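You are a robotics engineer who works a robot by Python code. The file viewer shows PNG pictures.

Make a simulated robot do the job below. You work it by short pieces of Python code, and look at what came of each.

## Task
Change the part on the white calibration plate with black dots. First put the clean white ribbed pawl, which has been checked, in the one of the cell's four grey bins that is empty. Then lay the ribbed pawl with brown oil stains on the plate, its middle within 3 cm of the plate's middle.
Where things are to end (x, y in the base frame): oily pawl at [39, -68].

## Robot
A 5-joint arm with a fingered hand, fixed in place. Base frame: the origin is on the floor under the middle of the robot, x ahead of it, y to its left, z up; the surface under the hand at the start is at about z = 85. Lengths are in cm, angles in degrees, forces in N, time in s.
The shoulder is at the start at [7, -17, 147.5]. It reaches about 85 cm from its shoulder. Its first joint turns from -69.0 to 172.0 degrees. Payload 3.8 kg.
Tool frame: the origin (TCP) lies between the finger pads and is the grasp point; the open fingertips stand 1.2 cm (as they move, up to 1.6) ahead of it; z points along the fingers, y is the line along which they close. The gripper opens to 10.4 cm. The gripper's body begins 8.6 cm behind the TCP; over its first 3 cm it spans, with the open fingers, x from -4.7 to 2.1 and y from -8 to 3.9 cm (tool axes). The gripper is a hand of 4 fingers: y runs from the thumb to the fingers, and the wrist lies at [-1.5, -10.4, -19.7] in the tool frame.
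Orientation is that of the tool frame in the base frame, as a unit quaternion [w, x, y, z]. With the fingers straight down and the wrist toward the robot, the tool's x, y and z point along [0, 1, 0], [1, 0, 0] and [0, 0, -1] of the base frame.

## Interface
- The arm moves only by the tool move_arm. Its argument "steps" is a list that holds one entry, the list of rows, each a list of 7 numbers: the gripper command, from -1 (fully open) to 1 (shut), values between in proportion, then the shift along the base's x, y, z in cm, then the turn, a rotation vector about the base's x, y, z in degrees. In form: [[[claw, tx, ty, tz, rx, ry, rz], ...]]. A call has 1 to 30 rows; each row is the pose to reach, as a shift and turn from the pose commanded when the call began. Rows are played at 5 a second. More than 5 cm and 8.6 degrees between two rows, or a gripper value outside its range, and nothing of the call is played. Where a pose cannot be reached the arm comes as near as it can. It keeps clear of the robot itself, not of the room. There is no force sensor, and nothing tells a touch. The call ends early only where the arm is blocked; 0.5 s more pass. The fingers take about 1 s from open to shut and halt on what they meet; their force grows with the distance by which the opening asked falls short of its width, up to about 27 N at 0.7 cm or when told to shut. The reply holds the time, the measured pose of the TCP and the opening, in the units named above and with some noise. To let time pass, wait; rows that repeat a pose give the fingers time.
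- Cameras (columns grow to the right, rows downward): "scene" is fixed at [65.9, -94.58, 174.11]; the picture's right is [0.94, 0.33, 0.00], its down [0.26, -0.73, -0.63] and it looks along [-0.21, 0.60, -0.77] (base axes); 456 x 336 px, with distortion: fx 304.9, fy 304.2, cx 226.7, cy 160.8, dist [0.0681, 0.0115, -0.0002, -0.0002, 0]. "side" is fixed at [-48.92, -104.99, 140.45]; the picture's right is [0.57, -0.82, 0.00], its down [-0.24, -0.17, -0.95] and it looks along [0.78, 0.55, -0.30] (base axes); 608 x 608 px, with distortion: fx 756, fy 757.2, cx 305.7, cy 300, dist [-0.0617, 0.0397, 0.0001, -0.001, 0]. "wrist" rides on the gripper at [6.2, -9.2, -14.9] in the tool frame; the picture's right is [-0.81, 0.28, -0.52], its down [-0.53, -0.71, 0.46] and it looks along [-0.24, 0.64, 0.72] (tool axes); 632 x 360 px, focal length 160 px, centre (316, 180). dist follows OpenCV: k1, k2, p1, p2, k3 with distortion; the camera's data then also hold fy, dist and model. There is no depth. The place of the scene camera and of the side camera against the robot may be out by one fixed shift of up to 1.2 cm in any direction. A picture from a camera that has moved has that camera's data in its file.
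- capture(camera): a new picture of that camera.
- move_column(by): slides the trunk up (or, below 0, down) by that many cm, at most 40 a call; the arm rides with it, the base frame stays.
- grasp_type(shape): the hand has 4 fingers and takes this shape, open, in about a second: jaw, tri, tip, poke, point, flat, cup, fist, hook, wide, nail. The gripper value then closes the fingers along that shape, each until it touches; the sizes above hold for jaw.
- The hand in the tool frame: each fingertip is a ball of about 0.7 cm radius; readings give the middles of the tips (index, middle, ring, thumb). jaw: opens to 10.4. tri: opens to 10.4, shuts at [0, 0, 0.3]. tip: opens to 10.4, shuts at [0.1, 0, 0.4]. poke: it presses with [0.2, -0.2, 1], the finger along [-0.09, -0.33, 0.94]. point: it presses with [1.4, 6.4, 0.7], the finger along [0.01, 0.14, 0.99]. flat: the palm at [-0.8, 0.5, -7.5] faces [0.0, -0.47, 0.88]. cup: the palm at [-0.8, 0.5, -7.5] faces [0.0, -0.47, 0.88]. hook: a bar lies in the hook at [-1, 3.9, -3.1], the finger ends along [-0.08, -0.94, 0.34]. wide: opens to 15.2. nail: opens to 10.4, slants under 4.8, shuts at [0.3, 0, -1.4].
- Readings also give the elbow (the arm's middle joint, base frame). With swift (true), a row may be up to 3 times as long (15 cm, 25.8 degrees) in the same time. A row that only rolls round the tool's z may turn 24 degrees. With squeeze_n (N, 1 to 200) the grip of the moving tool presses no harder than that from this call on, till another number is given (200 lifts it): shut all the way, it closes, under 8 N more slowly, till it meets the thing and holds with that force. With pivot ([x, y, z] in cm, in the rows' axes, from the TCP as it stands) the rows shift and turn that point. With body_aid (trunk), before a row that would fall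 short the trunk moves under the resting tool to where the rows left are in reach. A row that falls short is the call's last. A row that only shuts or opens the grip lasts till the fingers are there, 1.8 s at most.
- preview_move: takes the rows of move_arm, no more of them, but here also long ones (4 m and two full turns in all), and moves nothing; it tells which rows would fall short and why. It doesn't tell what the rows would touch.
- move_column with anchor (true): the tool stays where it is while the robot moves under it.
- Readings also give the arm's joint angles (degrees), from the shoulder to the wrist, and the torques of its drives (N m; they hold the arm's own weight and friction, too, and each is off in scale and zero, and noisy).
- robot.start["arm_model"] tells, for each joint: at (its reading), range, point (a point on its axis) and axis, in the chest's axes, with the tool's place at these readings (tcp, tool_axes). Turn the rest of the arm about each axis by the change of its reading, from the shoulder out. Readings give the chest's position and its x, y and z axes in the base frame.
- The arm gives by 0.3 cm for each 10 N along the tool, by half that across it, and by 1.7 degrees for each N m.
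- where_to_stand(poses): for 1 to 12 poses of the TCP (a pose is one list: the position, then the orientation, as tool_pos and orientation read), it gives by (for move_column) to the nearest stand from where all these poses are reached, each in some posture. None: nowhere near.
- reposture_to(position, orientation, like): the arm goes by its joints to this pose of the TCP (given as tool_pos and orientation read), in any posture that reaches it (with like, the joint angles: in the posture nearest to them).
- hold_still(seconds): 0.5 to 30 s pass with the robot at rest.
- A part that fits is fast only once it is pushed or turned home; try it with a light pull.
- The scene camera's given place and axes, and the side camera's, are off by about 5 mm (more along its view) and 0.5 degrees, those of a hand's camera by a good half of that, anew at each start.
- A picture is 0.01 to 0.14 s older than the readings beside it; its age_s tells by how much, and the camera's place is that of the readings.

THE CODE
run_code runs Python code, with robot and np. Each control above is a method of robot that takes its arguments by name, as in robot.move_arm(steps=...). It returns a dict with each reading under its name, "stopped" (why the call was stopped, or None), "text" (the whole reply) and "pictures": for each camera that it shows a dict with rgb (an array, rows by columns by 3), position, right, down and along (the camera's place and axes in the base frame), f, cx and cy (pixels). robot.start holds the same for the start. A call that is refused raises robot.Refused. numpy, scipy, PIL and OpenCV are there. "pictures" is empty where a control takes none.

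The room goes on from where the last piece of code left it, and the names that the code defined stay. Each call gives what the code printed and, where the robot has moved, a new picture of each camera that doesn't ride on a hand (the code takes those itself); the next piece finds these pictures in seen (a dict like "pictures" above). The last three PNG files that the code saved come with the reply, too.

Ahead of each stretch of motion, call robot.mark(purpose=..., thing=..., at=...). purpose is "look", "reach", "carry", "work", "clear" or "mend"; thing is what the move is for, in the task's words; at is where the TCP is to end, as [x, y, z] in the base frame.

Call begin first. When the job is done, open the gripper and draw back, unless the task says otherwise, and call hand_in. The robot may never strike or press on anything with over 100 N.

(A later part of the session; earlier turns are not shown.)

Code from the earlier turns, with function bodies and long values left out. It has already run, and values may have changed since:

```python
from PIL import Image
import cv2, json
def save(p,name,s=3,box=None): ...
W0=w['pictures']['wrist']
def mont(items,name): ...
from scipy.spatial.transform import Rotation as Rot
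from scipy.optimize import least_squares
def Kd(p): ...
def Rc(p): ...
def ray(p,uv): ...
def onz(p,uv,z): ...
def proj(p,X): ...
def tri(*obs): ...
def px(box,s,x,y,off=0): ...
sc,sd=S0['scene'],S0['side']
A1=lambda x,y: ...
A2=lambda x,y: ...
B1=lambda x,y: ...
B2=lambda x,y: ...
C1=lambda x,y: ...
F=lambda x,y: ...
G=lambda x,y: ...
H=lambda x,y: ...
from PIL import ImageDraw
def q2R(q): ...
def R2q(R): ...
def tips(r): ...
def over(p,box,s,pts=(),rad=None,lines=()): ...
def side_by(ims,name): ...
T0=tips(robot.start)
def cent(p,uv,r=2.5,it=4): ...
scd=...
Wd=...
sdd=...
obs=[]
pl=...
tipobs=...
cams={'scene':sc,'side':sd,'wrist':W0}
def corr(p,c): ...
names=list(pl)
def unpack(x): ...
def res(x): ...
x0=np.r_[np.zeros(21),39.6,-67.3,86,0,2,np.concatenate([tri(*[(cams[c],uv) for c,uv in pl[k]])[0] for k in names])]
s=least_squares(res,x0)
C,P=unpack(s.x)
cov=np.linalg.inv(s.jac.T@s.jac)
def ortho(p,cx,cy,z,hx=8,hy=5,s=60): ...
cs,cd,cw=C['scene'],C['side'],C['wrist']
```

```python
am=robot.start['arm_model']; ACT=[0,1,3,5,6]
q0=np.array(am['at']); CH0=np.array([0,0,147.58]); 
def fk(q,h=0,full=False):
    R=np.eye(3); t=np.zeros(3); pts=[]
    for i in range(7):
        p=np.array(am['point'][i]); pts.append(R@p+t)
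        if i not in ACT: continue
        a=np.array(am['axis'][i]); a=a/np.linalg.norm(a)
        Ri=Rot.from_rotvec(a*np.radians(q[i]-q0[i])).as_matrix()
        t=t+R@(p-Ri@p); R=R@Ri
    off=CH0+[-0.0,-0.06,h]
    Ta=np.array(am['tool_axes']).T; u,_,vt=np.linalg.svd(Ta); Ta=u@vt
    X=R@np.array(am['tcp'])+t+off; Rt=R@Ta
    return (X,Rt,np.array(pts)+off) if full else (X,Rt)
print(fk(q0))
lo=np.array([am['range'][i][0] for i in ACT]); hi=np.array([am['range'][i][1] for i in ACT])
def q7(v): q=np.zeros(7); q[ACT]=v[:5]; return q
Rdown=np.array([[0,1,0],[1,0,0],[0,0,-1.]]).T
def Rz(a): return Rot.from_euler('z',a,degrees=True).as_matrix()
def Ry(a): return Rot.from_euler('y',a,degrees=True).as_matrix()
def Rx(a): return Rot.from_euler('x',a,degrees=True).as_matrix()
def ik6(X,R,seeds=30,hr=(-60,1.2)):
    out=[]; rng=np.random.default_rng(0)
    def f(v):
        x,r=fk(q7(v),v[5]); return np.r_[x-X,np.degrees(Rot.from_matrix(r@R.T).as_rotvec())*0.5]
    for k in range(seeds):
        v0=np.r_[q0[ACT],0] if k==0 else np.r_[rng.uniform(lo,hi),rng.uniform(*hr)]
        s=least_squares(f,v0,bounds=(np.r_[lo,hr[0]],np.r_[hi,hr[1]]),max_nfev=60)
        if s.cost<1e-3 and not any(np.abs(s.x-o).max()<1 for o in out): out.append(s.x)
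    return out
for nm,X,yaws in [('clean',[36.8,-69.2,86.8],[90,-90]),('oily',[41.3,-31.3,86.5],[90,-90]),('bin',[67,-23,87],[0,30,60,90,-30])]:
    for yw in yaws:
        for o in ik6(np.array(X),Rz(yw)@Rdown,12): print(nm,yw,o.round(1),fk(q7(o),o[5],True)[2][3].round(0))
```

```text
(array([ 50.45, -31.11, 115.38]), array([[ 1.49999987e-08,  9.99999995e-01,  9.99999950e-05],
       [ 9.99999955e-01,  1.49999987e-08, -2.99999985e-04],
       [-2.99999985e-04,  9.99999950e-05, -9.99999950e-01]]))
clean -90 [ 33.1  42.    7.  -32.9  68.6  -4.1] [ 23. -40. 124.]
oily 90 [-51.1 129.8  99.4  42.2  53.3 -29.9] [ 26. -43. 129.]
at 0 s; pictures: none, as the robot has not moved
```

```python
import time
_ax=[np.array(am['axis'][i])/np.linalg.norm(am['axis'][i]) for i in ACT]; _pt=[np.array(am['point'][i]) for i in ACT]
_K=[np.array([[0,-a[2],a[1]],[a[2],0,-a[0]],[-a[1],a[0],0]]) for a in _ax]; _K2=[k@k for k in _K]
_Ta=fk(q0)[1]; _tcp=np.array(am['tcp']); _q0=q0[ACT]; I3=np.eye(3)
def fk5(v,h,full=False):
    R=I3;t=np.zeros(3);pts=[]
    for i in range(5):
        a=np.radians(v[i]-_q0[i]); Ri=I3+np.sin(a)*_K[i]+(1-np.cos(a))*_K2[i]
        if full: pts.append(R@_pt[i]+t)
        t=t+R@(_pt[i]-Ri@_pt[i]); R=R@Ri
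    off=CH0+[0,-0.06,h]
    return (R@_tcp+t+off,R@_Ta,np.array(pts)+off) if full else (R@_tcp+t+off,R@_Ta)
def rv(R): return cv2.Rodrigues(np.ascontiguousarray(R))[0].ravel()*180/np.pi
def ik5(X,R,h,v0,w=(1,1,1)):
    def f(v):
        x,r=fk5(v,h); return np.r_[(x-X)*30,rv(r@R.T)*w]
    s=least_squares(f,np.clip(v0,lo+1e-3,hi-1e-3),bounds=(lo,hi),max_nfev=80); x,r=fk5(s.x,h)
    return s.x,np.linalg.norm(x-X),rv(r@R.T),s.cost
def ikall(X,R,h,w=(1,1,1),n=10):
    rng=np.random.default_rng(1); out=[]
    for k in range(n):
        o=ik5(np.array(X,float),R,h,_q0 if k==0 else rng.uniform(lo,hi),w)
        if o[1]<0.3 and np.linalg.norm(o[2])<40 and not any(np.abs(o[0]-p[0]).max()<2 for p in out): out.append(o)
    return out
t=time.time()
for nm,X,yaws in [('clean',[36.8,-69.2,86.8],[90,-90]),('oily',[41.3,-31.3,86.5],[90,-90])]:
    for yw in yaws:
        for h in [0,-10,-20,-30,-40]:
            for o in ikall(X,Rz(yw)@Rdown,h,(1,0.3,1)): print(nm,yw,h,o[0].round(0),round(o[1],2),o[2].round(1),fk5(o[0],h,True)[2][2].round(0))
print(time.time()-t)
```

```text
clean 90 -30 [-59. 103.  42.  66.  13.] 0.06 [-19.2 -26.6  -3.4] [ 15. -50. 119.]
clean 90 -30 [  74.   52.    2.  -93. -147.] 0.09 [-34.8  14.9  10.6] [ 28. -44. 114.]
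clean 90 -40 [  90.   58.    2. -105. -151.] 0.07 [-26.2   4.5   5.3] [ 25. -46. 111.]
clean 90 -40 [-54. 105.  27.  89.  17.] 0.04 [-11.6 -28.6  -3. ] [ 16. -50. 111.]
clean -90 -10 [-14.  53.  60. -27. 123.] 0.0 [ -5.3 -31.8   0.5] [  5. -44. 117.]
clean -90 -10 [ 26.  44.  33. -62.  65.] 0.0 [-0.6 12.3 -0.6] [ 20. -41. 117.]
clean -90 -20 [-46.  82.  79. -26. 167.] 0.02 [ -0.6 -36.1   2.2] [  6. -51. 122.]
clean -90 -20 [ -64.   98.   80.  -27. -172.] 0.01 [ -1.  -30.6   1.4] [ 12. -51. 127.]
clean -90 -20 [ 26.  49.  49. -86.  57.] 0.0 [-0.8 21.7 -1. ] [ 19. -43. 109.]
clean -90 -30 [  31.   55.   59. -101.   48.] 0.01 [-0.5 25.7 -1.3] [ 20. -45. 102.]
clean -90 -40 [  38.   59.   65. -111.   41.] 0.01 [-0.  24.5 -1.3] [ 20. -46.  96.]
oily 90 -20 [-66. 146. 107.   8.  55.] 0.18 [-23.7  -4.6   2.4] [ 34. -36. 136.]
oily 90 -30 [-51. 130.  99.  43.  54.] 0.0 [0.  0.2 0. ] [ 26. -43. 129.]
oily 90 -40 [-46. 137.  89.  70.  71.] 0.01 [ 2.2 17.2  0.4] [ 27. -40. 123.]
oily -90 0 [ -1.  16.  83. -75.  91.] 0.02 [20.6 -6.5  1.9] [ 10. -27. 115.]
oily -90 -10 [ -3.  20. 104. -94.  93.] 0.02 [17.2 -7.7  1.9] [  8. -29. 106.]
oily -90 -20 [  -0.   24.  121. -111.   94.] 0.02 [ 13.5 -10.6   2.1] [ 10. -31.  97.]
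oily -90 -30 [  -1.   30.  139. -115.  102.] 0.02 [  8.9 -25.6   3.8] [ 10. -34.  88.]
11.479732990264893
at 0 s; pictures: none, as the robot has not moved
```

```python
def scan(X,yaws,hs,w=(1,1,1),lim=25,n=8):
    for yw in yaws:
        for h in hs:
            for o in ikall(X,Rz(yw)@Rdown,h,w,n):
                if np.linalg.norm(o[2])<lim: print(yw,h,o[0].round(0),round(o[1],2),o[2].round(1),'elb',fk5(o[0],h,True)[2][2].round(0))
print('bin'); scan([66,-23,87.2],[-60,-30,0,30,60],[0,-10,-20,-30,-40])
print('plate'); scan([39,-68.5,86.8],[-90,-60,-30,0,30,60],[0,-10,-20,-30,-40],lim=15)
```

```text
bin
-60 -10 [ 38.   7.  48. -63.  52.] 0.02 [22.5 -2.2  9.3] elb [ 30. -21. 113.]
-60 -20 [ 38.   8.  68. -83.  52.] 0.02 [21.7 -2.4  9. ] elb [ 30. -22. 103.]
-60 -30 [ 44.   9.  79. -98.  51.] 0.02 [21.2 -3.   9.1] elb [ 32. -22.  95.]
-60 -40 [  53.    9.   82. -110.   49.] 0.02 [21.2 -3.8  9.5] elb [ 36. -22.  90.]
-30 0 [ 42.   6.  11. -10.  24.] 0.14 [ 8.5 -9.5  7.8] elb [ 32. -21. 125.]
-30 -10 [ 33.   7.  56. -55.  25.] 0.01 [ 9.1 -0.3  5.6] elb [ 28. -21. 111.]
-30 -20 [ 33.   8.  74. -74.  25.] 0.01 [ 8.4 -0.5  5.1] elb [ 28. -22. 101.]
-30 -30 [ 40.   8.  85. -90.  24.] 0.01 [ 7.9 -0.7  4.9] elb [ 31. -22.  94.]
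-30 -40 [  49.    9.   88. -103.   23.] 0.01 [ 7.8 -1.   4.9] elb [ 34. -22.  88.]
0 0 [43.  5. 11. -9. -0.] 0.1 [-4.1 -7.5 -3.1] elb [ 32. -20. 125.]
0 -10 [ 32.   6.  57. -52.   0.] 0.0 [-4.8  0.1 -3.3] elb [ 27. -20. 110.]
0 -20 [ 33.   7.  75. -71.   0.] 0.01 [-5.4  0.2 -3.6] elb [ 28. -21. 101.]
0 -30 [ 39.   7.  85. -88.  -1.] 0.01 [-5.8  0.4 -3.9] elb [ 31. -21.  93.]
0 -40 [  50.    7.   88. -101.   -2.] 0.01 [-5.9  0.6 -3.9] elb [ 35. -21.  88.]
30 0 [ 43.   4.  11.  -9. -24.] 0.14 [-16.6 -11.1 -13.8] elb [ 32. -19. 125.]
30 -10 [ 36.   4.  51. -55. -26.] 0.02 [-19.1   0.7 -10.8] elb [ 29. -20. 112.]
30 -20 [ 37.   5.  70. -75. -27.] 0.02 [-19.6   0.9 -10.9] elb [ 30. -20. 102.]
30 -30 [ 43.   5.  79. -91. -27.] 0.02 [-19.9   1.4 -10.8] elb [ 32. -20.  95.]
30 -40 [  54.    5.   82. -104.  -28.] 0.02 [-19.9   1.9 -10.7] elb [ 36. -20.  90.]
plate
-90 -10 [ 18.  44.  44. -61.  77.] 0.01 [-5.   3.3 -2. ] elb [ 17. -41. 115.]
-90 -20 [ 15.  50.  64. -83.  76.] 0.02 [-10.1   8.4  -5. ] elb [ 16. -43. 107.]
-60 -10 [ -1.  49.  59. -42.  70.] 0.01 [-14.   -2.5  -3.5] elb [ 10. -42. 115.]
0 -30 [-53. 101.  48.  45. 101.] 0.01 [2.5 0.3 1.4] elb [ 14. -50. 119.]
0 -40 [-52. 107.  31.  70. 108.] 0.03 [9.6 2.3 5.5] elb [ 16. -50. 111.]
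30 -30 [-54. 103.  48.  49.  77.] 0.04 [-9.8 -1.4 -4.7] elb [ 15. -50. 120.]
30 -40 [-52. 107.  31.  74.  83.] 0.01 [-2.5 -0.6 -1.3] elb [ 17. -49. 112.]
60 -40 [-58. 112.  28.  81.  58.] 0.04 [-13.1  -4.1  -4.6] elb [ 19. -49. 112.]
at 0 s; pictures: none, as the robot has not moved
```

```python
def ikyp(X,yaw,pitch,h,v0):
    # heading of pinch axis = yaw, lean about the pinch axis = pitch, roll left free
    def f(v):
        x,r=fk5(v,h); y=r[:,1]
        return np.r_[(x-X)*10,(np.degrees(np.arctan2(y[1],y[0]))-yaw+180)%360-180,np.degrees(np.arcsin(r[2,0]))-pitch]
    s=least_squares(f,np.clip(v0,lo+1e-3,hi-1e-3),bounds=(lo,hi),max_nfev=80); x,r=fk5(s.x,h)
    return s.x,s.cost,np.degrees(np.arcsin(r[2,1]))
X=np.array([41.0,-31.3,86.5])
for yw in [-90,-80,-70,-60]:
    for pt in [-15,0,15,30]:
        row=[]
        for h in [0,-10,-20,-25,-30,-35]:
            v,c,roll=ikyp(X,yw,pt,h,np.array([0,20,100,-90,90.]))
            row.append(f'{roll:6.1f}' if c<0.05 else '     -')
        print(yw,pt,' '.join(row))
print('clean')
X=np.array([36.8,-69.2,86.8])
for yw in [-96,-90,-84]:
    for pt in [-10,-5,0,5,10]:
        row=[]
        for h in [-4,-6,-8,-10,-12,-15]:
            v,c,roll=ikyp(X,yw,pt,h,np.array([20,44,40,-60,70.]))
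            row.append(f'{roll:6.1f}({v[2]:3.0f})' if c<0.05 else '     -     ')
        print(yw,pt,' '.join(row))
```

```text
-90 -15  -24.4  -21.5      -      -      -      -
-90 0  -21.1  -18.0      -      -      -      -
-90 15  -21.5  -17.9  -13.9      -      -      -
-90 30  -26.6  -22.5  -16.9  -13.9  -11.1      -
-80 -15  -26.4  -23.2      -      -      -      -
-80 0  -20.5  -17.2      -      -      -      -
-80 15  -18.8  -15.1  -10.8   -8.7      -      -
-80 30  -21.0  -17.3  -11.9   -8.7   -5.4      -
-70 -15  -28.3  -24.6      -      -      -      -
-70 0  -19.5  -16.0  -12.3      -      -      -
-70 15  -15.6  -11.9   -7.2   -4.6      -      -
-70 30  -15.3  -12.0   -6.8   -3.3    0.5      -
-60 -15  -30.2  -25.9      -      -      -      -
-60 0  -18.0  -14.0   -9.7      -      -      -
-60 15  -11.8   -8.0   -2.8    0.2    3.4      -
-60 30   -9.2   -6.4   -1.6    1.8    6.0      -
clean
-96 -10      -           -           -         0.3( 30)    3.6( 42)    7.1( 52)
-96 -5      -           -         2.5( 33)    5.3( 43)    7.5( 51)   10.5( 59)
-96 0      -         3.2( 32)    5.8( 43)    8.0( 50)   10.0( 57)   12.9( 64)
-96 5    2.9( 26)    5.5( 40)    7.6( 48)    9.5( 55)   11.4( 61)   14.3( 68)
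-96 10    4.4( 34)    6.5( 45)    8.3( 52)   10.2( 58)   12.0( 64)   14.9( 71)
-90 -10      -           -        -0.2( 26)    3.7( 41)    6.2( 49)    9.4( 58)
-90 -5      -         1.9( 27)    5.1( 40)    7.4( 49)    9.5( 55)   12.5( 63)
-90 0    2.1( 20)    5.5( 38)    7.7( 47)    9.7( 54)   11.6( 60)   14.5( 68)
-90 5    5.0( 33)    7.2( 44)    9.1( 51)   10.9( 58)   12.8( 63)   15.6( 71)
-90 10    6.2( 37)    7.9( 47)    9.7( 54)   11.4( 60)   13.2( 66)   15.9( 73)
-84 -10      -           -         3.6( 38)    6.2( 47)    8.4( 54)   11.5( 63)
-84 -5      -         4.7( 36)    7.1( 46)    9.2( 53)   11.2( 59)   14.2( 67)
-84 0    5.0( 30)    7.3( 42)    9.3( 51)   11.2( 57)   13.0( 63)   15.9( 70)
-84 5    6.9( 36)    8.7( 46)   10.5( 54)   12.2( 60)   14.0( 65)   16.7( 73)
-84 10    7.8( 39)    9.4( 48)   10.9( 56)   12.5( 62)   14.1( 67)   16.7( 74)
at 0 s; pictures: none, as the robot has not moved
```

```python
def plan(v0,v1,h,N=14,zmin=None,wr=0.35,wj=0.12,init=None,extra=None):
    V=np.linspace(v0,v1,N+1) if init is None else init
    def f(x):
        W=np.vstack([v0,x.reshape(-1,5),v1]); F_=[fk5(w,h,True) for w in W]; r=[]
        Xs=np.array([a[0] for a in F_])
        r+=list(np.diff(Xs,axis=0).ravel())+list(2*np.diff(Xs,2,axis=0).ravel())
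        for a,b in zip(F_[:-1],F_[1:]): r+=list(wr*rv(b[1]@a[1].T))
        r+=list(wj*np.diff(W,axis=0).ravel())+list(3*wj*np.diff(W,2,axis=0).ravel())
        if zmin: r+=[5*max(0,zmin(X)-X[2]) for X in Xs[1:-1]]
        if extra:
            for a in F_[1:-1]: r+=list(extra(a))
        return np.array(r)
    s=least_squares(f,np.clip(V[1:-1],lo+2.1,hi-2.1).ravel(),bounds=(np.tile(lo+2,N-1),np.tile(hi-2,N-1)),max_nfev=40)
    return np.vstack([v0,s.x.reshape(-1,5),v1])
from scipy.interpolate import CubicSpline
def resample(W,h,dmax=4.0,amax=7.0,jmax=9,ease=True):
    cs_=CubicSpline(np.linspace(0,1,len(W)),W); u=np.linspace(0,1,301); V=cs_(u); F_=[fk5(v,h) for v in V]
    d=[max(np.linalg.norm(b[0]-a[0])/dmax,np.linalg.norm(rv(b[1]@a[1].T))/amax,np.abs(V[i+1]-V[i]).max()/jmax) for i,(a,b) in enumerate(zip(F_[:-1],F_[1:]))]
    S=np.r_[0,np.cumsum(d)]; n=int(np.ceil(S[-1]+1.6))
    st=np.ones(n); 
    if n>=5: st[0]=0.5; st[-2]=0.65; st[-1]=0.3
    t=np.cumsum(st)/st.sum()*S[-1]
    return cs_(np.interp(t,S,u))
def mkrows(poses,X0,R0,g):
    g=np.broadcast_to(g,len(poses))
    return [[float(gi)]+[float(a) for a in (X-X0)]+[float(a) for a in rv(R@R0.T)] for (X,R),gi in zip(poses,g)]
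def show(V,h):
    for v in V:
        X,R,p=fk5(v,h,True); print(v.round(0),'tcp',X.round(1),'z',R[:,2].round(2),'elb',p[2].round(0),'wr',p[3].round(0))
Xc=np.array([37.3,-69.15,87.1])
for h in [-4,-5,-5.5,-6,-7]:
    for pt in (-3,0): print(h,pt,ikyp(Xc,-95,pt,h,np.array([20,44,40,-60,70.])))
vc,_,_=ikyp(Xc,-95,0,-5.5,np.array([20,44,40,-60,70.]))
W=plan(_q0,vc,0); V1=resample(W,0); show(V1,0)
Xs,Rs=fk5(_q0,0)
rows=mkrows([fk5(v,0) for v in V1],Xs,Rs,np.linspace(-1,0,len(V1)))
print(robot.preview_move(steps=[rows])['text'])
```

```text
-4 -3 (array([ 29.32231888,  41.77965853,  14.88347999, -39.2124764 ,
        73.75494228]), np.float64(9.55551318596863), np.float64(0.43055435481167376))
-4 0 (array([ 29.25806038,  41.76475475,  14.67120078, -38.71378004,
        75.25006527]), np.float64(1.9370703752459177), np.float64(0.47962379750393824))
-5 -3 (array([ 30.52011679,  42.20093122,  15.57661969, -43.00548163,
        72.5143981 ]), np.float64(1.9423227803556657), np.float64(-0.17491125287345016))
-5 0 (array([ 26.02273762,  42.18512407,  22.20776966, -45.34570122,
        76.76303408]), np.float64(1.8375943969241717e-24), np.float64(1.3192947272348297))
-5.5 -3 (array([ 31.08817117,  42.41465866,  15.9284557 , -44.81319986,
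        71.9041547 ]), np.float64(0.37885078162894487), np.float64(-0.46905552203675943))
-5.5 0 (array([ 22.61696372,  42.5197389 ,  28.20727808, -48.57615143,
        78.77005558]), np.float64(1.3379525165057208e-25), np.float64(2.5072990494128224))
-6 -3 (array([ 28.87657585,  42.59345402,  20.55160088, -48.38523887,
        73.02115888]), np.float64(1.0133016935177049e-26), np.float64(0.20084119686784097))
-6 0 (array([ 20.43178956,  42.87817461,  32.23110106, -50.83828423,
        80.04748534]), np.float64(2.731774946175899e-23), np.float64(3.3539953967978002))
-7 -3 (array([ 22.43186377,  43.21738774,  31.90778114, -54.44765577,
        76.82843026]), np.float64(1.0113995526599908e-25), np.float64(2.6993512739517036))
-7 0 (array([ 17.28612401,  43.62274826,  38.27534751, -54.37575459,
        81.8827671 ]), np.float64(4.2915162153170955e-26), np.float64(4.724372490342159))
[-53. 136. 116. -27. 138.] tcp [ 49.8 -32.4 115. ] z [ 0.02  0.01 -1.  ] elb [ 28. -41. 160.] wr [ 39. -34. 135.]
[-52. 128. 116. -29. 134.] tcp [ 48.4 -35.1 114.1] z [ 0.05  0.03 -1.  ] elb [ 25. -44. 158.] wr [ 37. -36. 133.]
[-51. 119. 116. -31. 129.] tcp [ 47.1 -37.6 113.2] z [ 0.09  0.04 -1.  ] elb [ 22. -47. 156.] wr [ 35. -38. 132.]
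[-49. 111. 116. -33. 124.] tcp [ 45.8 -40.2 112.3] z [ 0.13  0.05 -0.99] elb [ 18. -49. 153.] wr [ 33. -40. 131.]
[-47. 102. 114. -34. 120.] tcp [ 44.6 -42.6 111.3] z [ 0.17  0.04 -0.99] elb [ 14. -50. 150.] wr [ 31. -41. 129.]
[-45.  94. 113. -36. 115.] tcp [ 43.5 -45.1 110.1] z [ 0.2   0.03 -0.98] elb [ 11. -51. 147.] wr [ 30. -43. 127.]
[-42.  85. 111. -38. 110.] tcp [ 42.5 -47.6 108.8] z [ 0.24  0.   -0.97] elb [  7. -51. 143.] wr [ 28. -44. 126.]
[-38.  77. 107. -40. 105.] tcp [ 41.6 -50.2 107.2] z [ 0.26 -0.03 -0.96] elb [  5. -50. 140.] wr [ 28. -45. 124.]
[-33.  69. 103. -43. 100.] tcp [ 41.  -52.6 105.5] z [ 0.27 -0.07 -0.96] elb [  3. -49. 136.] wr [ 27. -45. 122.]
[-28.  63.  99. -46.  96.] tcp [ 40.5 -55.  103.7] z [ 0.26 -0.11 -0.96] elb [  2. -47. 133.] wr [ 28. -46. 120.]
[-22.  58.  93. -48.  93.] tcp [ 40.2 -57.3 101.8] z [ 0.23 -0.14 -0.96] elb [  3. -46. 130.] wr [ 29. -47. 118.]
[-17.  53.  86. -51.  90.] tcp [ 39.9 -59.5 100. ] z [ 0.2  -0.16 -0.97] elb [  4. -44. 127.] wr [ 30. -48. 117.]
[-10.  50.  79. -53.  87.] tcp [ 39.7 -61.6  98.3] z [ 0.15 -0.17 -0.97] elb [  6. -43. 125.] wr [ 32. -49. 115.]
[ -4.  47.  70. -54.  85.] tcp [ 39.4 -63.6  96.7] z [ 0.1  -0.16 -0.98] elb [  8. -42. 124.] wr [ 33. -51. 114.]
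[  2.  45.  62. -54.  83.] tcp [ 39.1 -65.2  95.4] z [ 0.06 -0.15 -0.99] elb [ 11. -41. 124.] wr [ 35. -52. 113.]
[  7.  44.  53. -54.  82.] tcp [ 38.7 -66.5  94.4] z [ 0.03 -0.12 -0.99] elb [ 13. -41. 124.] wr [ 36. -54. 113.]
[ 13.  43.  45. -53.  81.] tcp [ 38.3 -67.6  93.6] z [ 0.01 -0.1  -1.  ] elb [ 15. -40. 124.] wr [ 36. -55. 112.]
[ 18.  43.  36. -51.  80.] tcp [ 37.8 -68.5  93. ] z [-0.   -0.07 -1.  ] elb [ 17. -40. 125.] wr [ 37. -57. 112.]
[ 21.  43.  31. -49.  79.] tcp [ 37.5 -69.   92.7] z [-0.   -0.05 -1.  ] elb [ 19. -40. 125.] wr [ 37. -57. 112.]
[ 23.  43.  28. -49.  79.] tcp [ 37.3 -69.2  92.6] z [-0.   -0.04 -1.  ] elb [ 19. -40. 126.] wr [ 37. -58. 112.]
every row is in reach
fingertips at the last pose, as now bent (base frame): [[37.4, -75.0, 92.5], [35.7, -74.9, 92.4], [34.0, -74.7, 92.8], [37.8, -63.3, 92.1]]
at 0 s; pictures: scene, side
```

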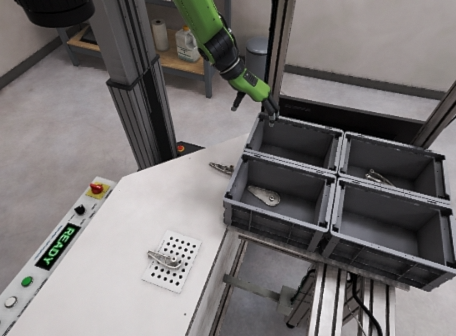

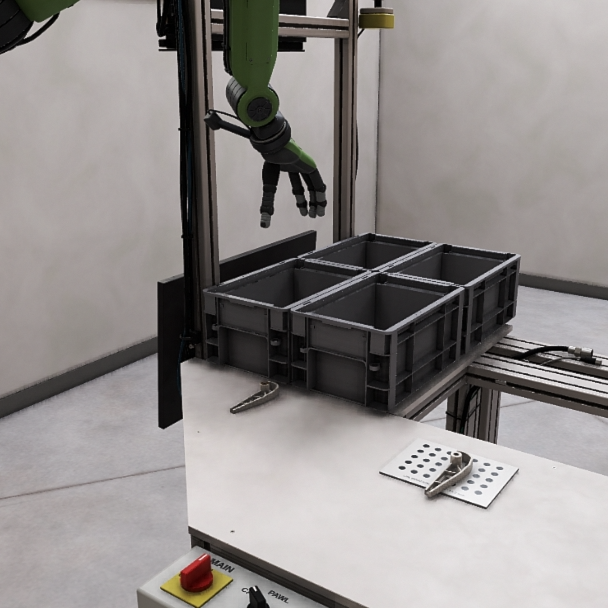

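```python
robot.mark(purpose='reach',thing='clean white ribbed pawl',at=[37.3,-69.15,87.1])
r=robot.move_arm(steps=[rows]); print(r['text'])
cmdX,cmdR=fk5(V1[-1],0); print(cmdX,R2q(cmdR),V1[-1])
w=robot.capture(camera='wrist'); W1=w['pictures']['wrist']; r1=w
print(tips(r))
save(W1,'w1.png',2.5)
side_by([ortho(W1,37,-68,85.5,8,8,50),ortho(W1,37,-68,86.6,8,8,50)],'a.png')
```

```text
clock: 4.8
tool_pos: [37.29, -68.99, 92.4]
orientation: [0.022, 0.999, -0.045, -0.001]
finger_gap: 5.13
shape: jaw
fingertips: [[0.61, 3.25, 0.37], [-1.14, 3.29, 0.4], [-2.77, 3.42, -0.02], [0.11, -3.45, 0.32]]
joint angles: [22.2, 42.5, 0.0, 28.9, 0.0, -49.0, 79.2]
joint torques: [9.02, 15.02, -0.2, 3.0, -0.01, 0.14, 0.08]
elbow: [19.39, -39.91, 125.42]
joints allow a turn about the tool's z of: [0.0, 0.0]
trunk travel left (down, up): [-92.8, 1.2]
chest position: [-0.02, -0.08, 147.58]
chest axes: [[1.0, 0.0, -0.0002], [0.0, 1.0, 0.0003], [0.0002, -0.0003, 1.0]]
[ 37.3  -69.15  92.6 ] [0.02185774250755739, 0.9988090849298208, -0.04360894643362385, -0.0009543296477314317] [ 22.61696372  42.5197389   28.20727808 -48.57615143  78.77005558]
[[ 37.6041431  -72.29476587  92.17342413]
 [ 35.8575184  -72.17854147  92.14524564]
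 [ 34.22411308 -72.14292502  92.57059083]
 [ 37.70816155 -65.58122309  91.92842717]]
at 5 s; pictures: scene, side, w1.png, a.png
```

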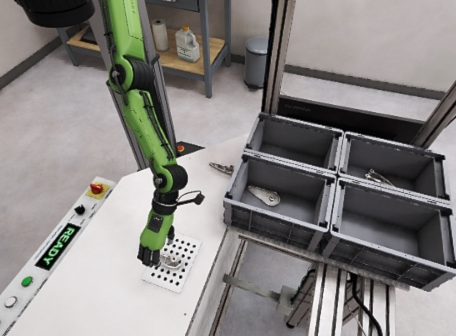

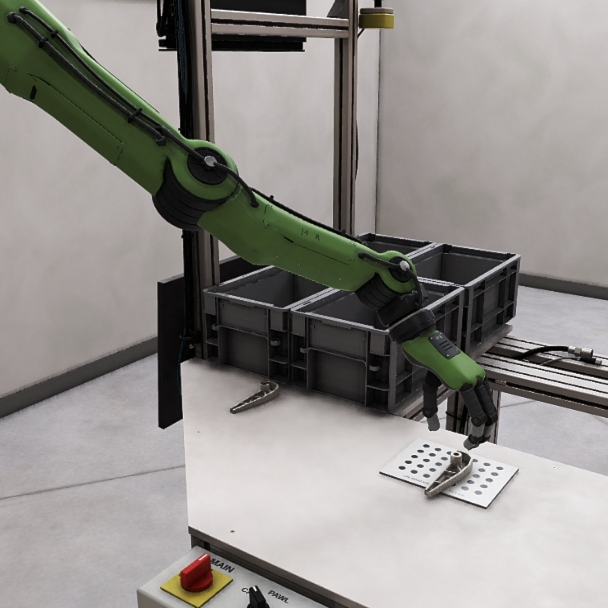

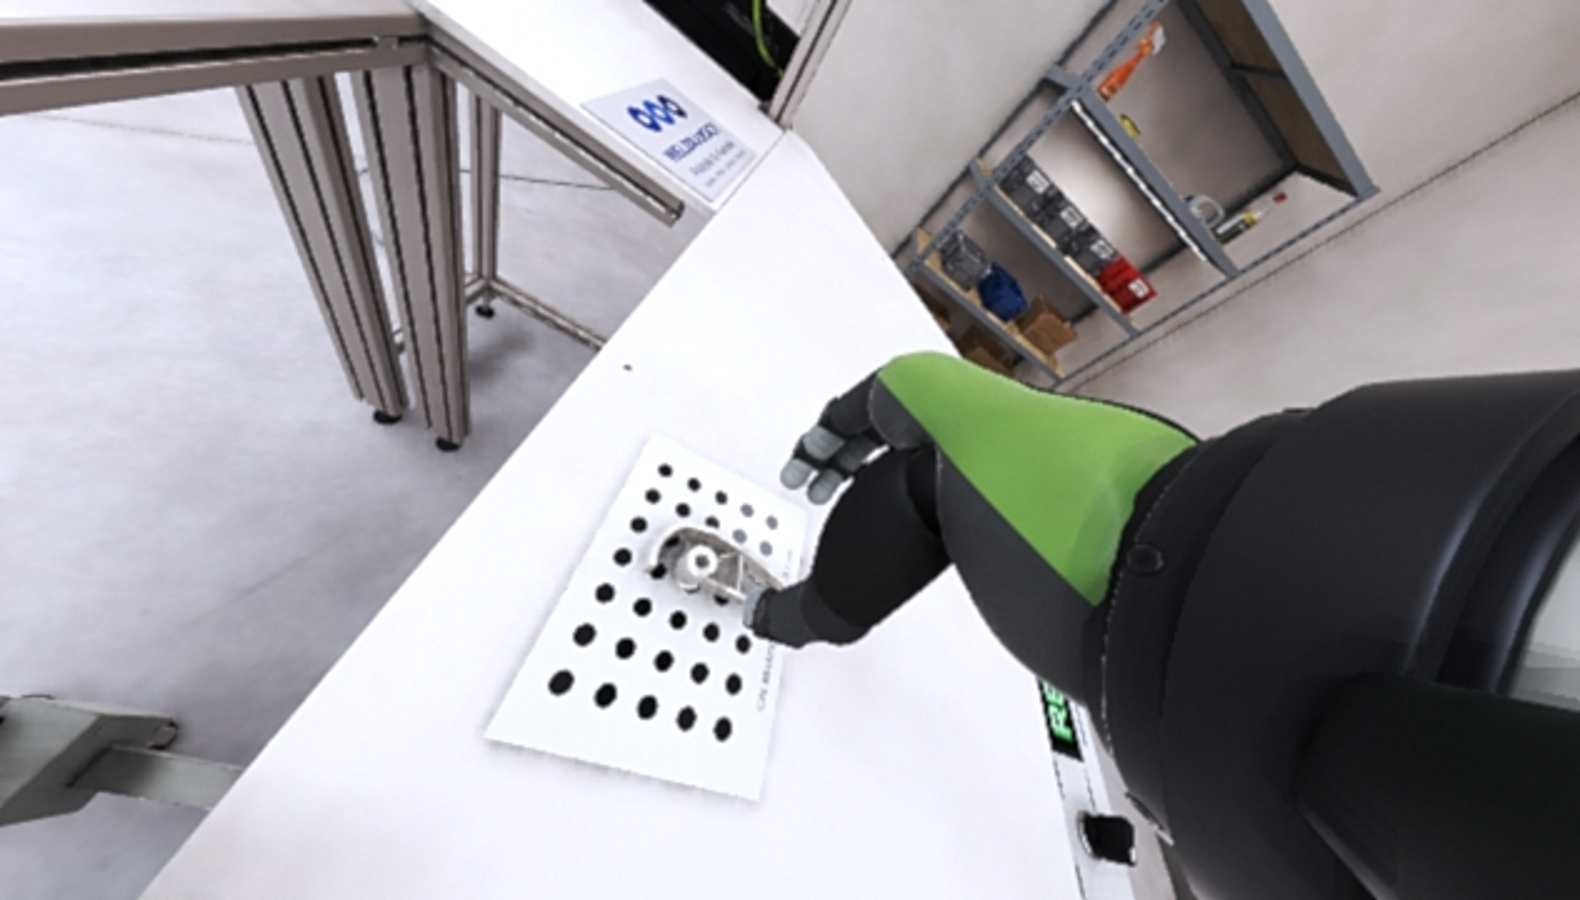

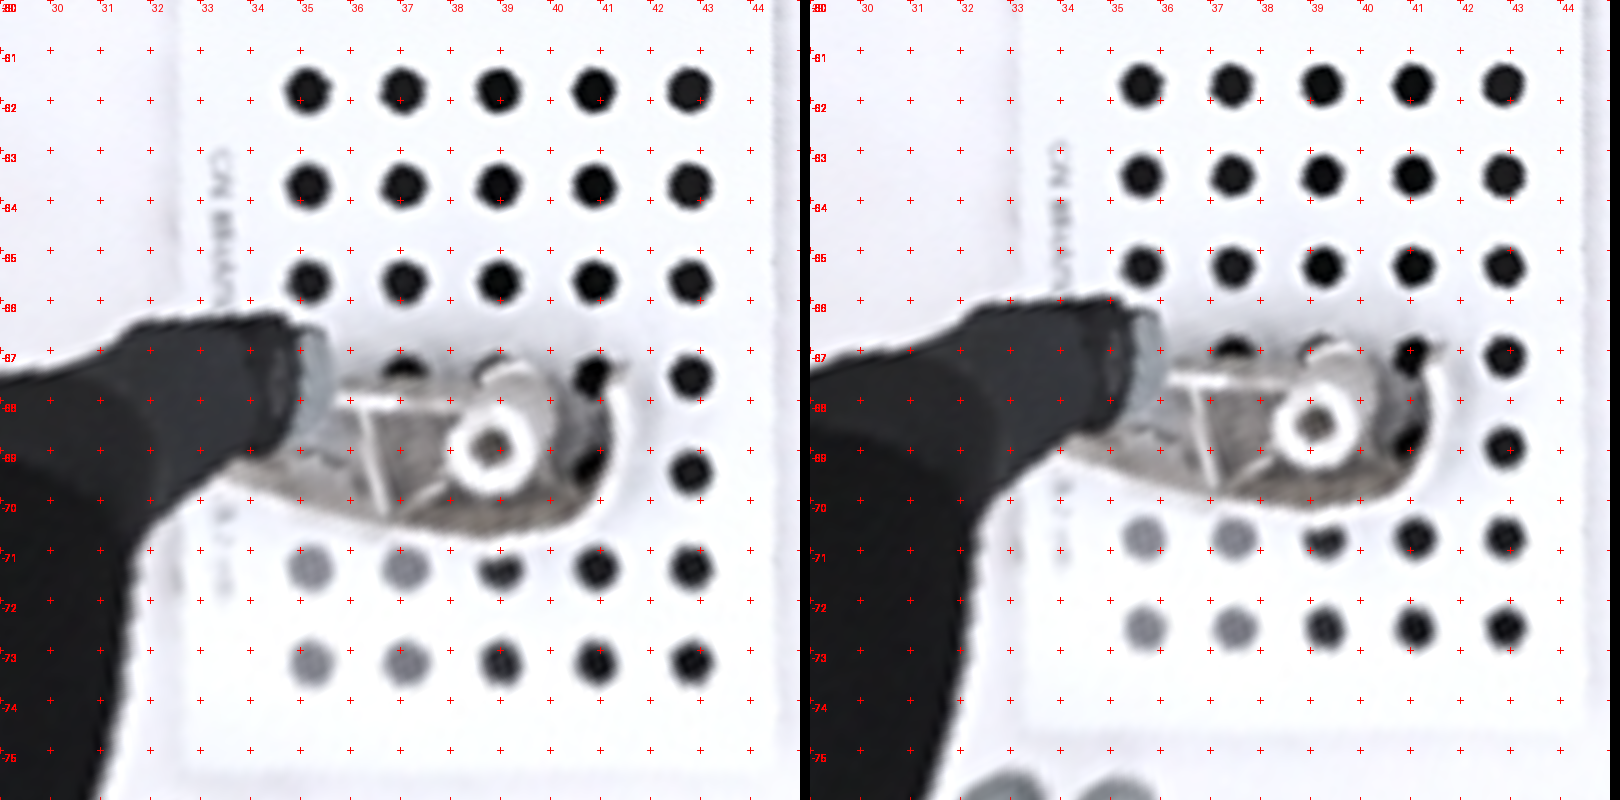

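```python
S1=seen; T1=tips(r1); print(r1['tool_pos'],r1['orientation'])
def recam(p,c): 
    q=dict(c); q['rgb']=p['rgb']; return q
side_by([over(recam(S1['side'],cd),(410,390,510,470),8,T1,0.7),over(recam(S1['scene'],cs),(130,225,200,285),10,T1,0.7)],'a.png')
side_by([over(W1,(250,160,350,270),9,T1,0.7)],'b.png')
```

```text
Traceback (most recent call last):
  File "code13", line 2, in <module>
    S1=seen; T1=tips(r1); print(r1['tool_pos'],r1['orientation'])
                ~~~~^^^^
  File "code4", line 6, in tips
    def tips(r): return np.array(r['tool_pos'])+np.array(r['fingertips'])@q2R(r['orientation']).T
                                 ~^^^^^^^^^^^^
KeyError: 'tool_pos'
at 5 s; pictures: none, as the robot has not moved
```

```python
r1=r; S1=seen; T1=tips(r1); print(w['text'])
def recam(p,c): 
    q=dict(c); q['rgb']=p['rgb']; return q
side_by([over(recam(S1['side'],cd),(410,390,510,470),8,T1,0.7),over(recam(S1['scene'],cs),(130,225,200,285),10,T1,0.7)],'a.png')
side_by([over(W1,(250,160,350,270),9,T1,0.7)],'b.png')
R1=q2R(r1['orientation']); R0=q2R(robot.start['orientation'])
print(R1.T@(W1['position']-r1['tool_pos']), R0.T@(W0['position']-robot.start['tool_pos']))
print((Rc(W1)@R1).round(4),(Rc(W0)@R0).round(4))
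```

```text
taken
[  6.22211478  -9.17486506 -14.83840755] [  6.21905537  -9.27094463 -14.80571295]
[[-0.8112  0.2745 -0.5164]
 [-0.5321 -0.7131  0.4567]
 [-0.2428  0.6451  0.7245]] [[-0.8116  0.2738 -0.5161]
 [-0.5314 -0.7133  0.4571]
 [-0.2431  0.6452  0.7242]]
at 5 s; pictures: a.png, b.png
```

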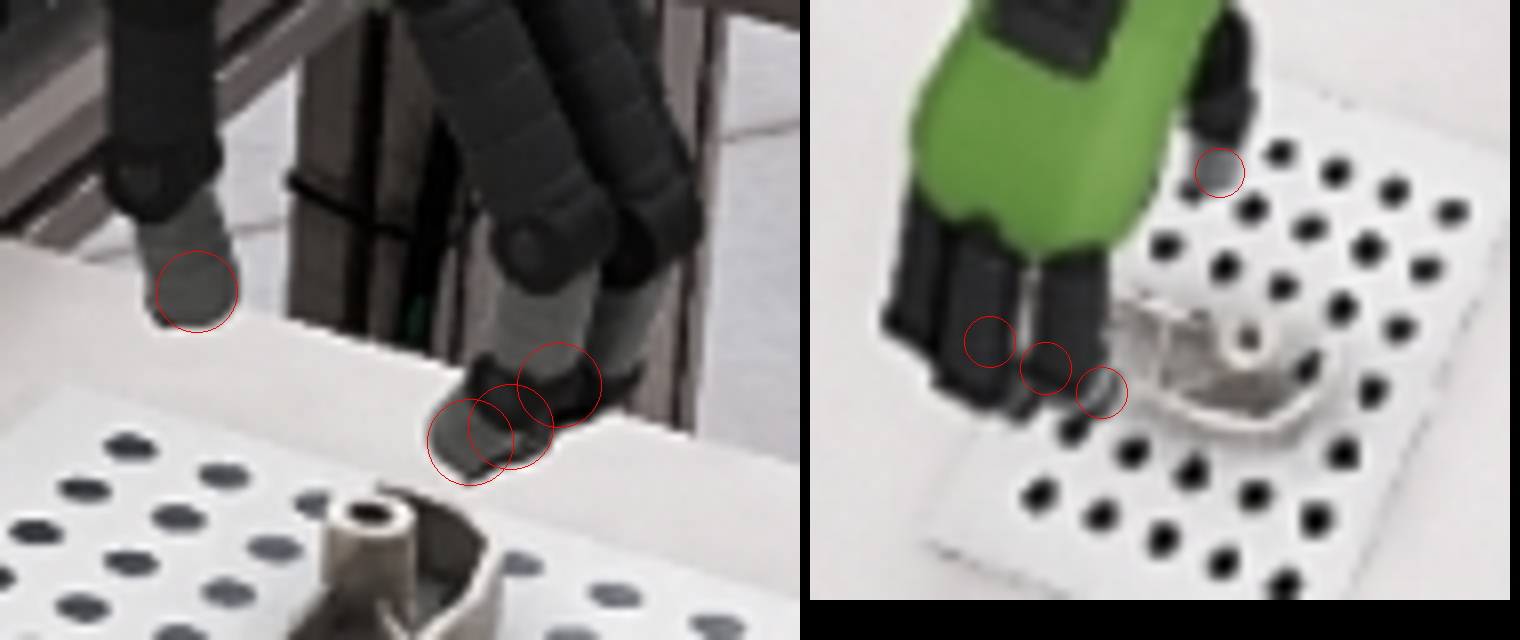

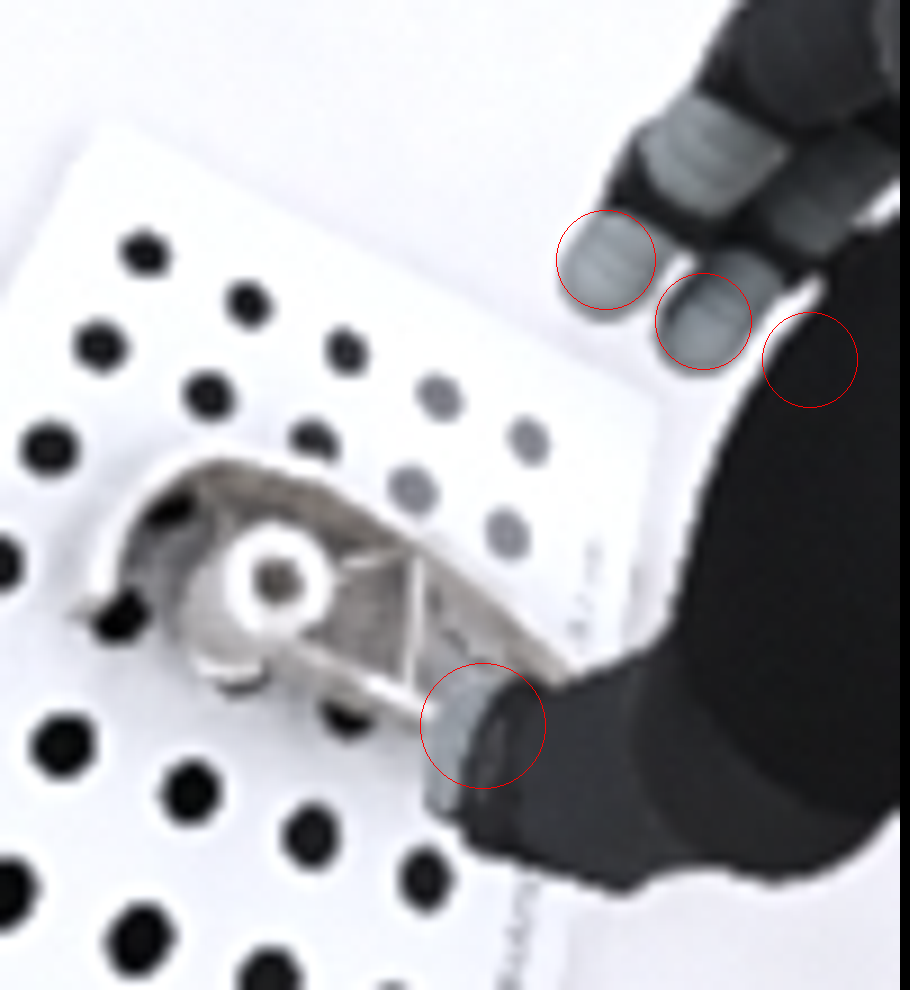

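```python
for i in range(5):
    for j in (0,1,2,6):
        u=proj(W1,P[(i,j)]+[0,0.3,0])[0]
        if (i,j)==(0,2): continue
        obs.append(('w1',(i,j),cent(W1,u,6 if j<2 else (5 if j==2 else 4),6),0.25))
Bw=lambda x,y:px((250,160),9,x,y)
obs.append(('w1','cb',np.array(Bw(277,580)),0.4)); obs.append(('w1','scr',cent(W1,H(627,367),2.5),0.4))
tobs=[(c,T0[k],uv,1.2 if c=='side' else 0.8) for c,k,uv in tipobs]
tobs+=[('side',T1[3],px((410,390),8,194,288),0.8),('side',T1[2],px((410,390),8,468,440),0.8),('scene',T1[3],px((130,225),10,1218,171,810),0.6),('w1',T1[0],Bw(606,272),0.8),('w1',T1[1],Bw(701,330),0.8)]
def wcorr(p,c):
    # c: shift and turn in the camera's own axes
    Rm=Rc(p); return corr(p,np.r_[Rm.T@c[:3],Rm.T@c[3:]])
def unpack2(x):
    C_,P_=unpack(x); C_['wrist']=corr(wcorr(W0,x[15:21]),np.r_[x[-6:-3],0,0,0]); C_['w1']=corr(wcorr(W1,x[15:21]),np.r_[x[-3:],0,0,0]); return C_,P_
def res2(x):
    C_,P_=unpack2(x); r=[]
    for c,k,uv,s in obs: r+=list((proj(C_[c],P_[k])[0]-uv)/s)
    for c,X,uv,s in tobs: r+=list((proj(C_[c],X)[0]-uv)/s)
    r+=list(x[:3]/0.7)+list(x[3:6]/0.4)+list(x[6:9]/0.35)+list(x[9:12]/0.4)+list(x[12:15]/0.35)+list(x[15:18]/0.2)+list(x[18:21]/0.25)+list(x[-6:]/0.05)
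    return np.array(r)
x1=np.r_[s.x,np.zeros(6)]; x1[15:21]=0
s2=least_squares(res2,x1); C,P=unpack2(s2.x); WC=s2.x[15:21]; cs,cd,cw=C['scene'],C['side'],C['wrist']
print(s2.cost,len(s2.fun),np.abs(s2.fun).max()); print(s2.x[:21].round(2)); print(s2.x[21:26].round(3)); print({k:P[k].round(2) for k in names})
cov=np.linalg.inv(s2.jac.T@s2.jac); print(np.sqrt(np.diag(cov))[21:].round(2))
print('rib/straight',tri((C['w1'],Bw(405,698)),(cd,A2(1160,305))),'rib/outer',tri((C['w1'],Bw(420,535)),(cd,A2(1290,328))))
side_by([ortho(C['w1'],37,-68,86.6,8,5,50),ortho(cw,42,-31,86.2,8,5,50)],'a.png')
```

```text
15.65039685818316 205 1.6685890222157695
[-0.54 -0.42 -0.21 -0.05 -0.1  -0.   -0.29  0.02  0.26 -0.12 -0.04 -0.07
 -0.02  0.39  0.13 -0.01 -0.08  0.2   0.34  0.22  0.14]
[ 3.8975e+01 -6.7869e+01  8.5465e+01  1.0000e-03  1.9130e+00]
{'cb': array([ 39.39, -68.35,  87.61]), 'ob': array([ 44.  , -30.59,  87.27]), 'scr': array([ 47.97, -79.78,  85.12]), 'scr2': array([ 27.21, -30.62,  85.25]), 'bm': array([ 77.9 , -32.43,  99.96])}
[0.05 0.05 0.07 0.   0.01 0.07 0.07 0.09 0.1  0.1  0.13 0.08 0.09 0.1
 0.17 0.18 0.16 0.27 0.21 0.23 0.05 0.05 0.05 0.05 0.05 0.05]
rib/straight (array([ 36.56, -68.04,  86.3 ]), [0.01, 0.01]) rib/outer (array([ 36.98, -70.15,  86.5 ]), [0.33, 0.33])
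at 5 s; pictures: a.png
```

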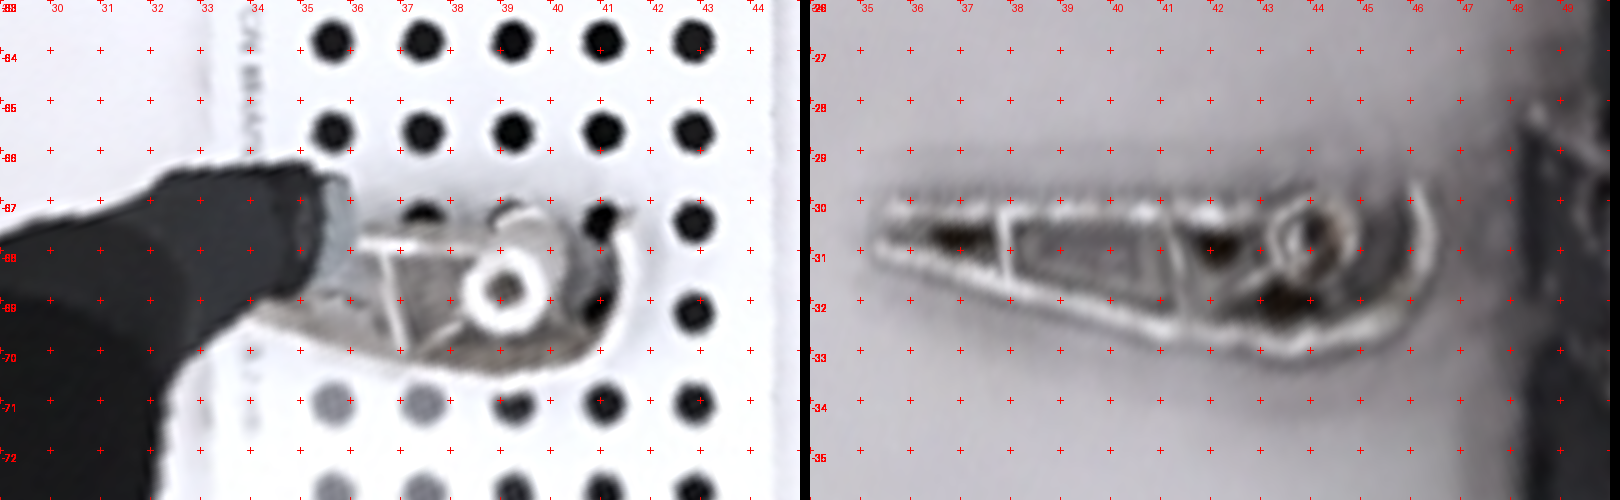

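```python
r=robot.move_column(by=-5.68); print(r['text']); print(tips(r).round(2))
if not r['stopped']:
    r=robot.move_arm(steps=[[[1,0,0,0,0,0,0]]],squeeze_n=10); print(r['text']); print(tips(r).round(2))
W2=robot.capture(camera='wrist')['pictures']['wrist']; sd2=robot.capture(camera='side')['pictures']['side']
side_by([over(W2,(260,150,370,260),7),over(recam(sd2,cd),(410,425,500,510),9)],'a.png')
```

```text
clock: 6.0
tool_pos: [37.35, -69.2, 86.75]
orientation: [0.022, 0.999, -0.045, 0.0]
finger_gap: 5.19
shape: jaw
fingertips: [[0.61, 3.25, 0.37], [-1.14, 3.29, 0.4], [-2.77, 3.42, -0.02], [0.11, -3.45, 0.32]]
joint angles: [22.4, 42.5, 0.0, 28.4, 0.0, -48.7, 79.1]
joint torques: [9.14, 13.89, -0.1, 2.67, -0.01, 0.37, 0.1]
elbow: [19.33, -39.92, 119.79]
trunk travel left (down, up): [-87.1, 6.9]
chest position: [-0.0, 0.01, 141.91]
chest axes: [[1.0, 0.0, 0.0001], [0.0, 1.0, 0.0002], [-0.0001, -0.0002, 1.0]]
[[ 37.66 -72.5   86.52]
 [ 35.92 -72.39  86.49]
 [ 34.28 -72.35  86.91]
 [ 37.77 -65.79  86.28]]
clock: 7.7
tool_pos: [37.34, -69.2, 86.7]
orientation: [0.021, 0.999, -0.044, -0.001]
finger_gap: 2.05
shape: jaw
fingertips: [[0.59, 1.57, 0.41], [-1.09, 1.56, 0.42], [-2.68, 1.2, 0.08], [0.09, -2.02, 0.31]]
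joint angles: [22.4, 42.5, 0.0, 28.5, 0.0, -48.7, 79.1]
joint torques: [9.27, 13.58, -0.22, 2.76, -0.04, 0.13, 0.06]
elbow: [19.33, -39.92, 119.79]
joints allow a turn about the tool's z of: [0.0, 0.0]
trunk travel left (down, up): [-87.1, 6.9]
chest position: [0.02, -0.02, 141.9]
chest axes: [[1.0, 0.0, -0.0001], [0.0, 1.0, 0.0003], [0.0001, -0.0003, 1.0]]
[[ 37.79 -70.83  86.36]
 [ 36.12 -70.67  86.35]
 [ 34.56 -70.16  86.67]
 [ 37.61 -67.21  86.31]]
at 8 s; pictures: scene, side, a.png
```

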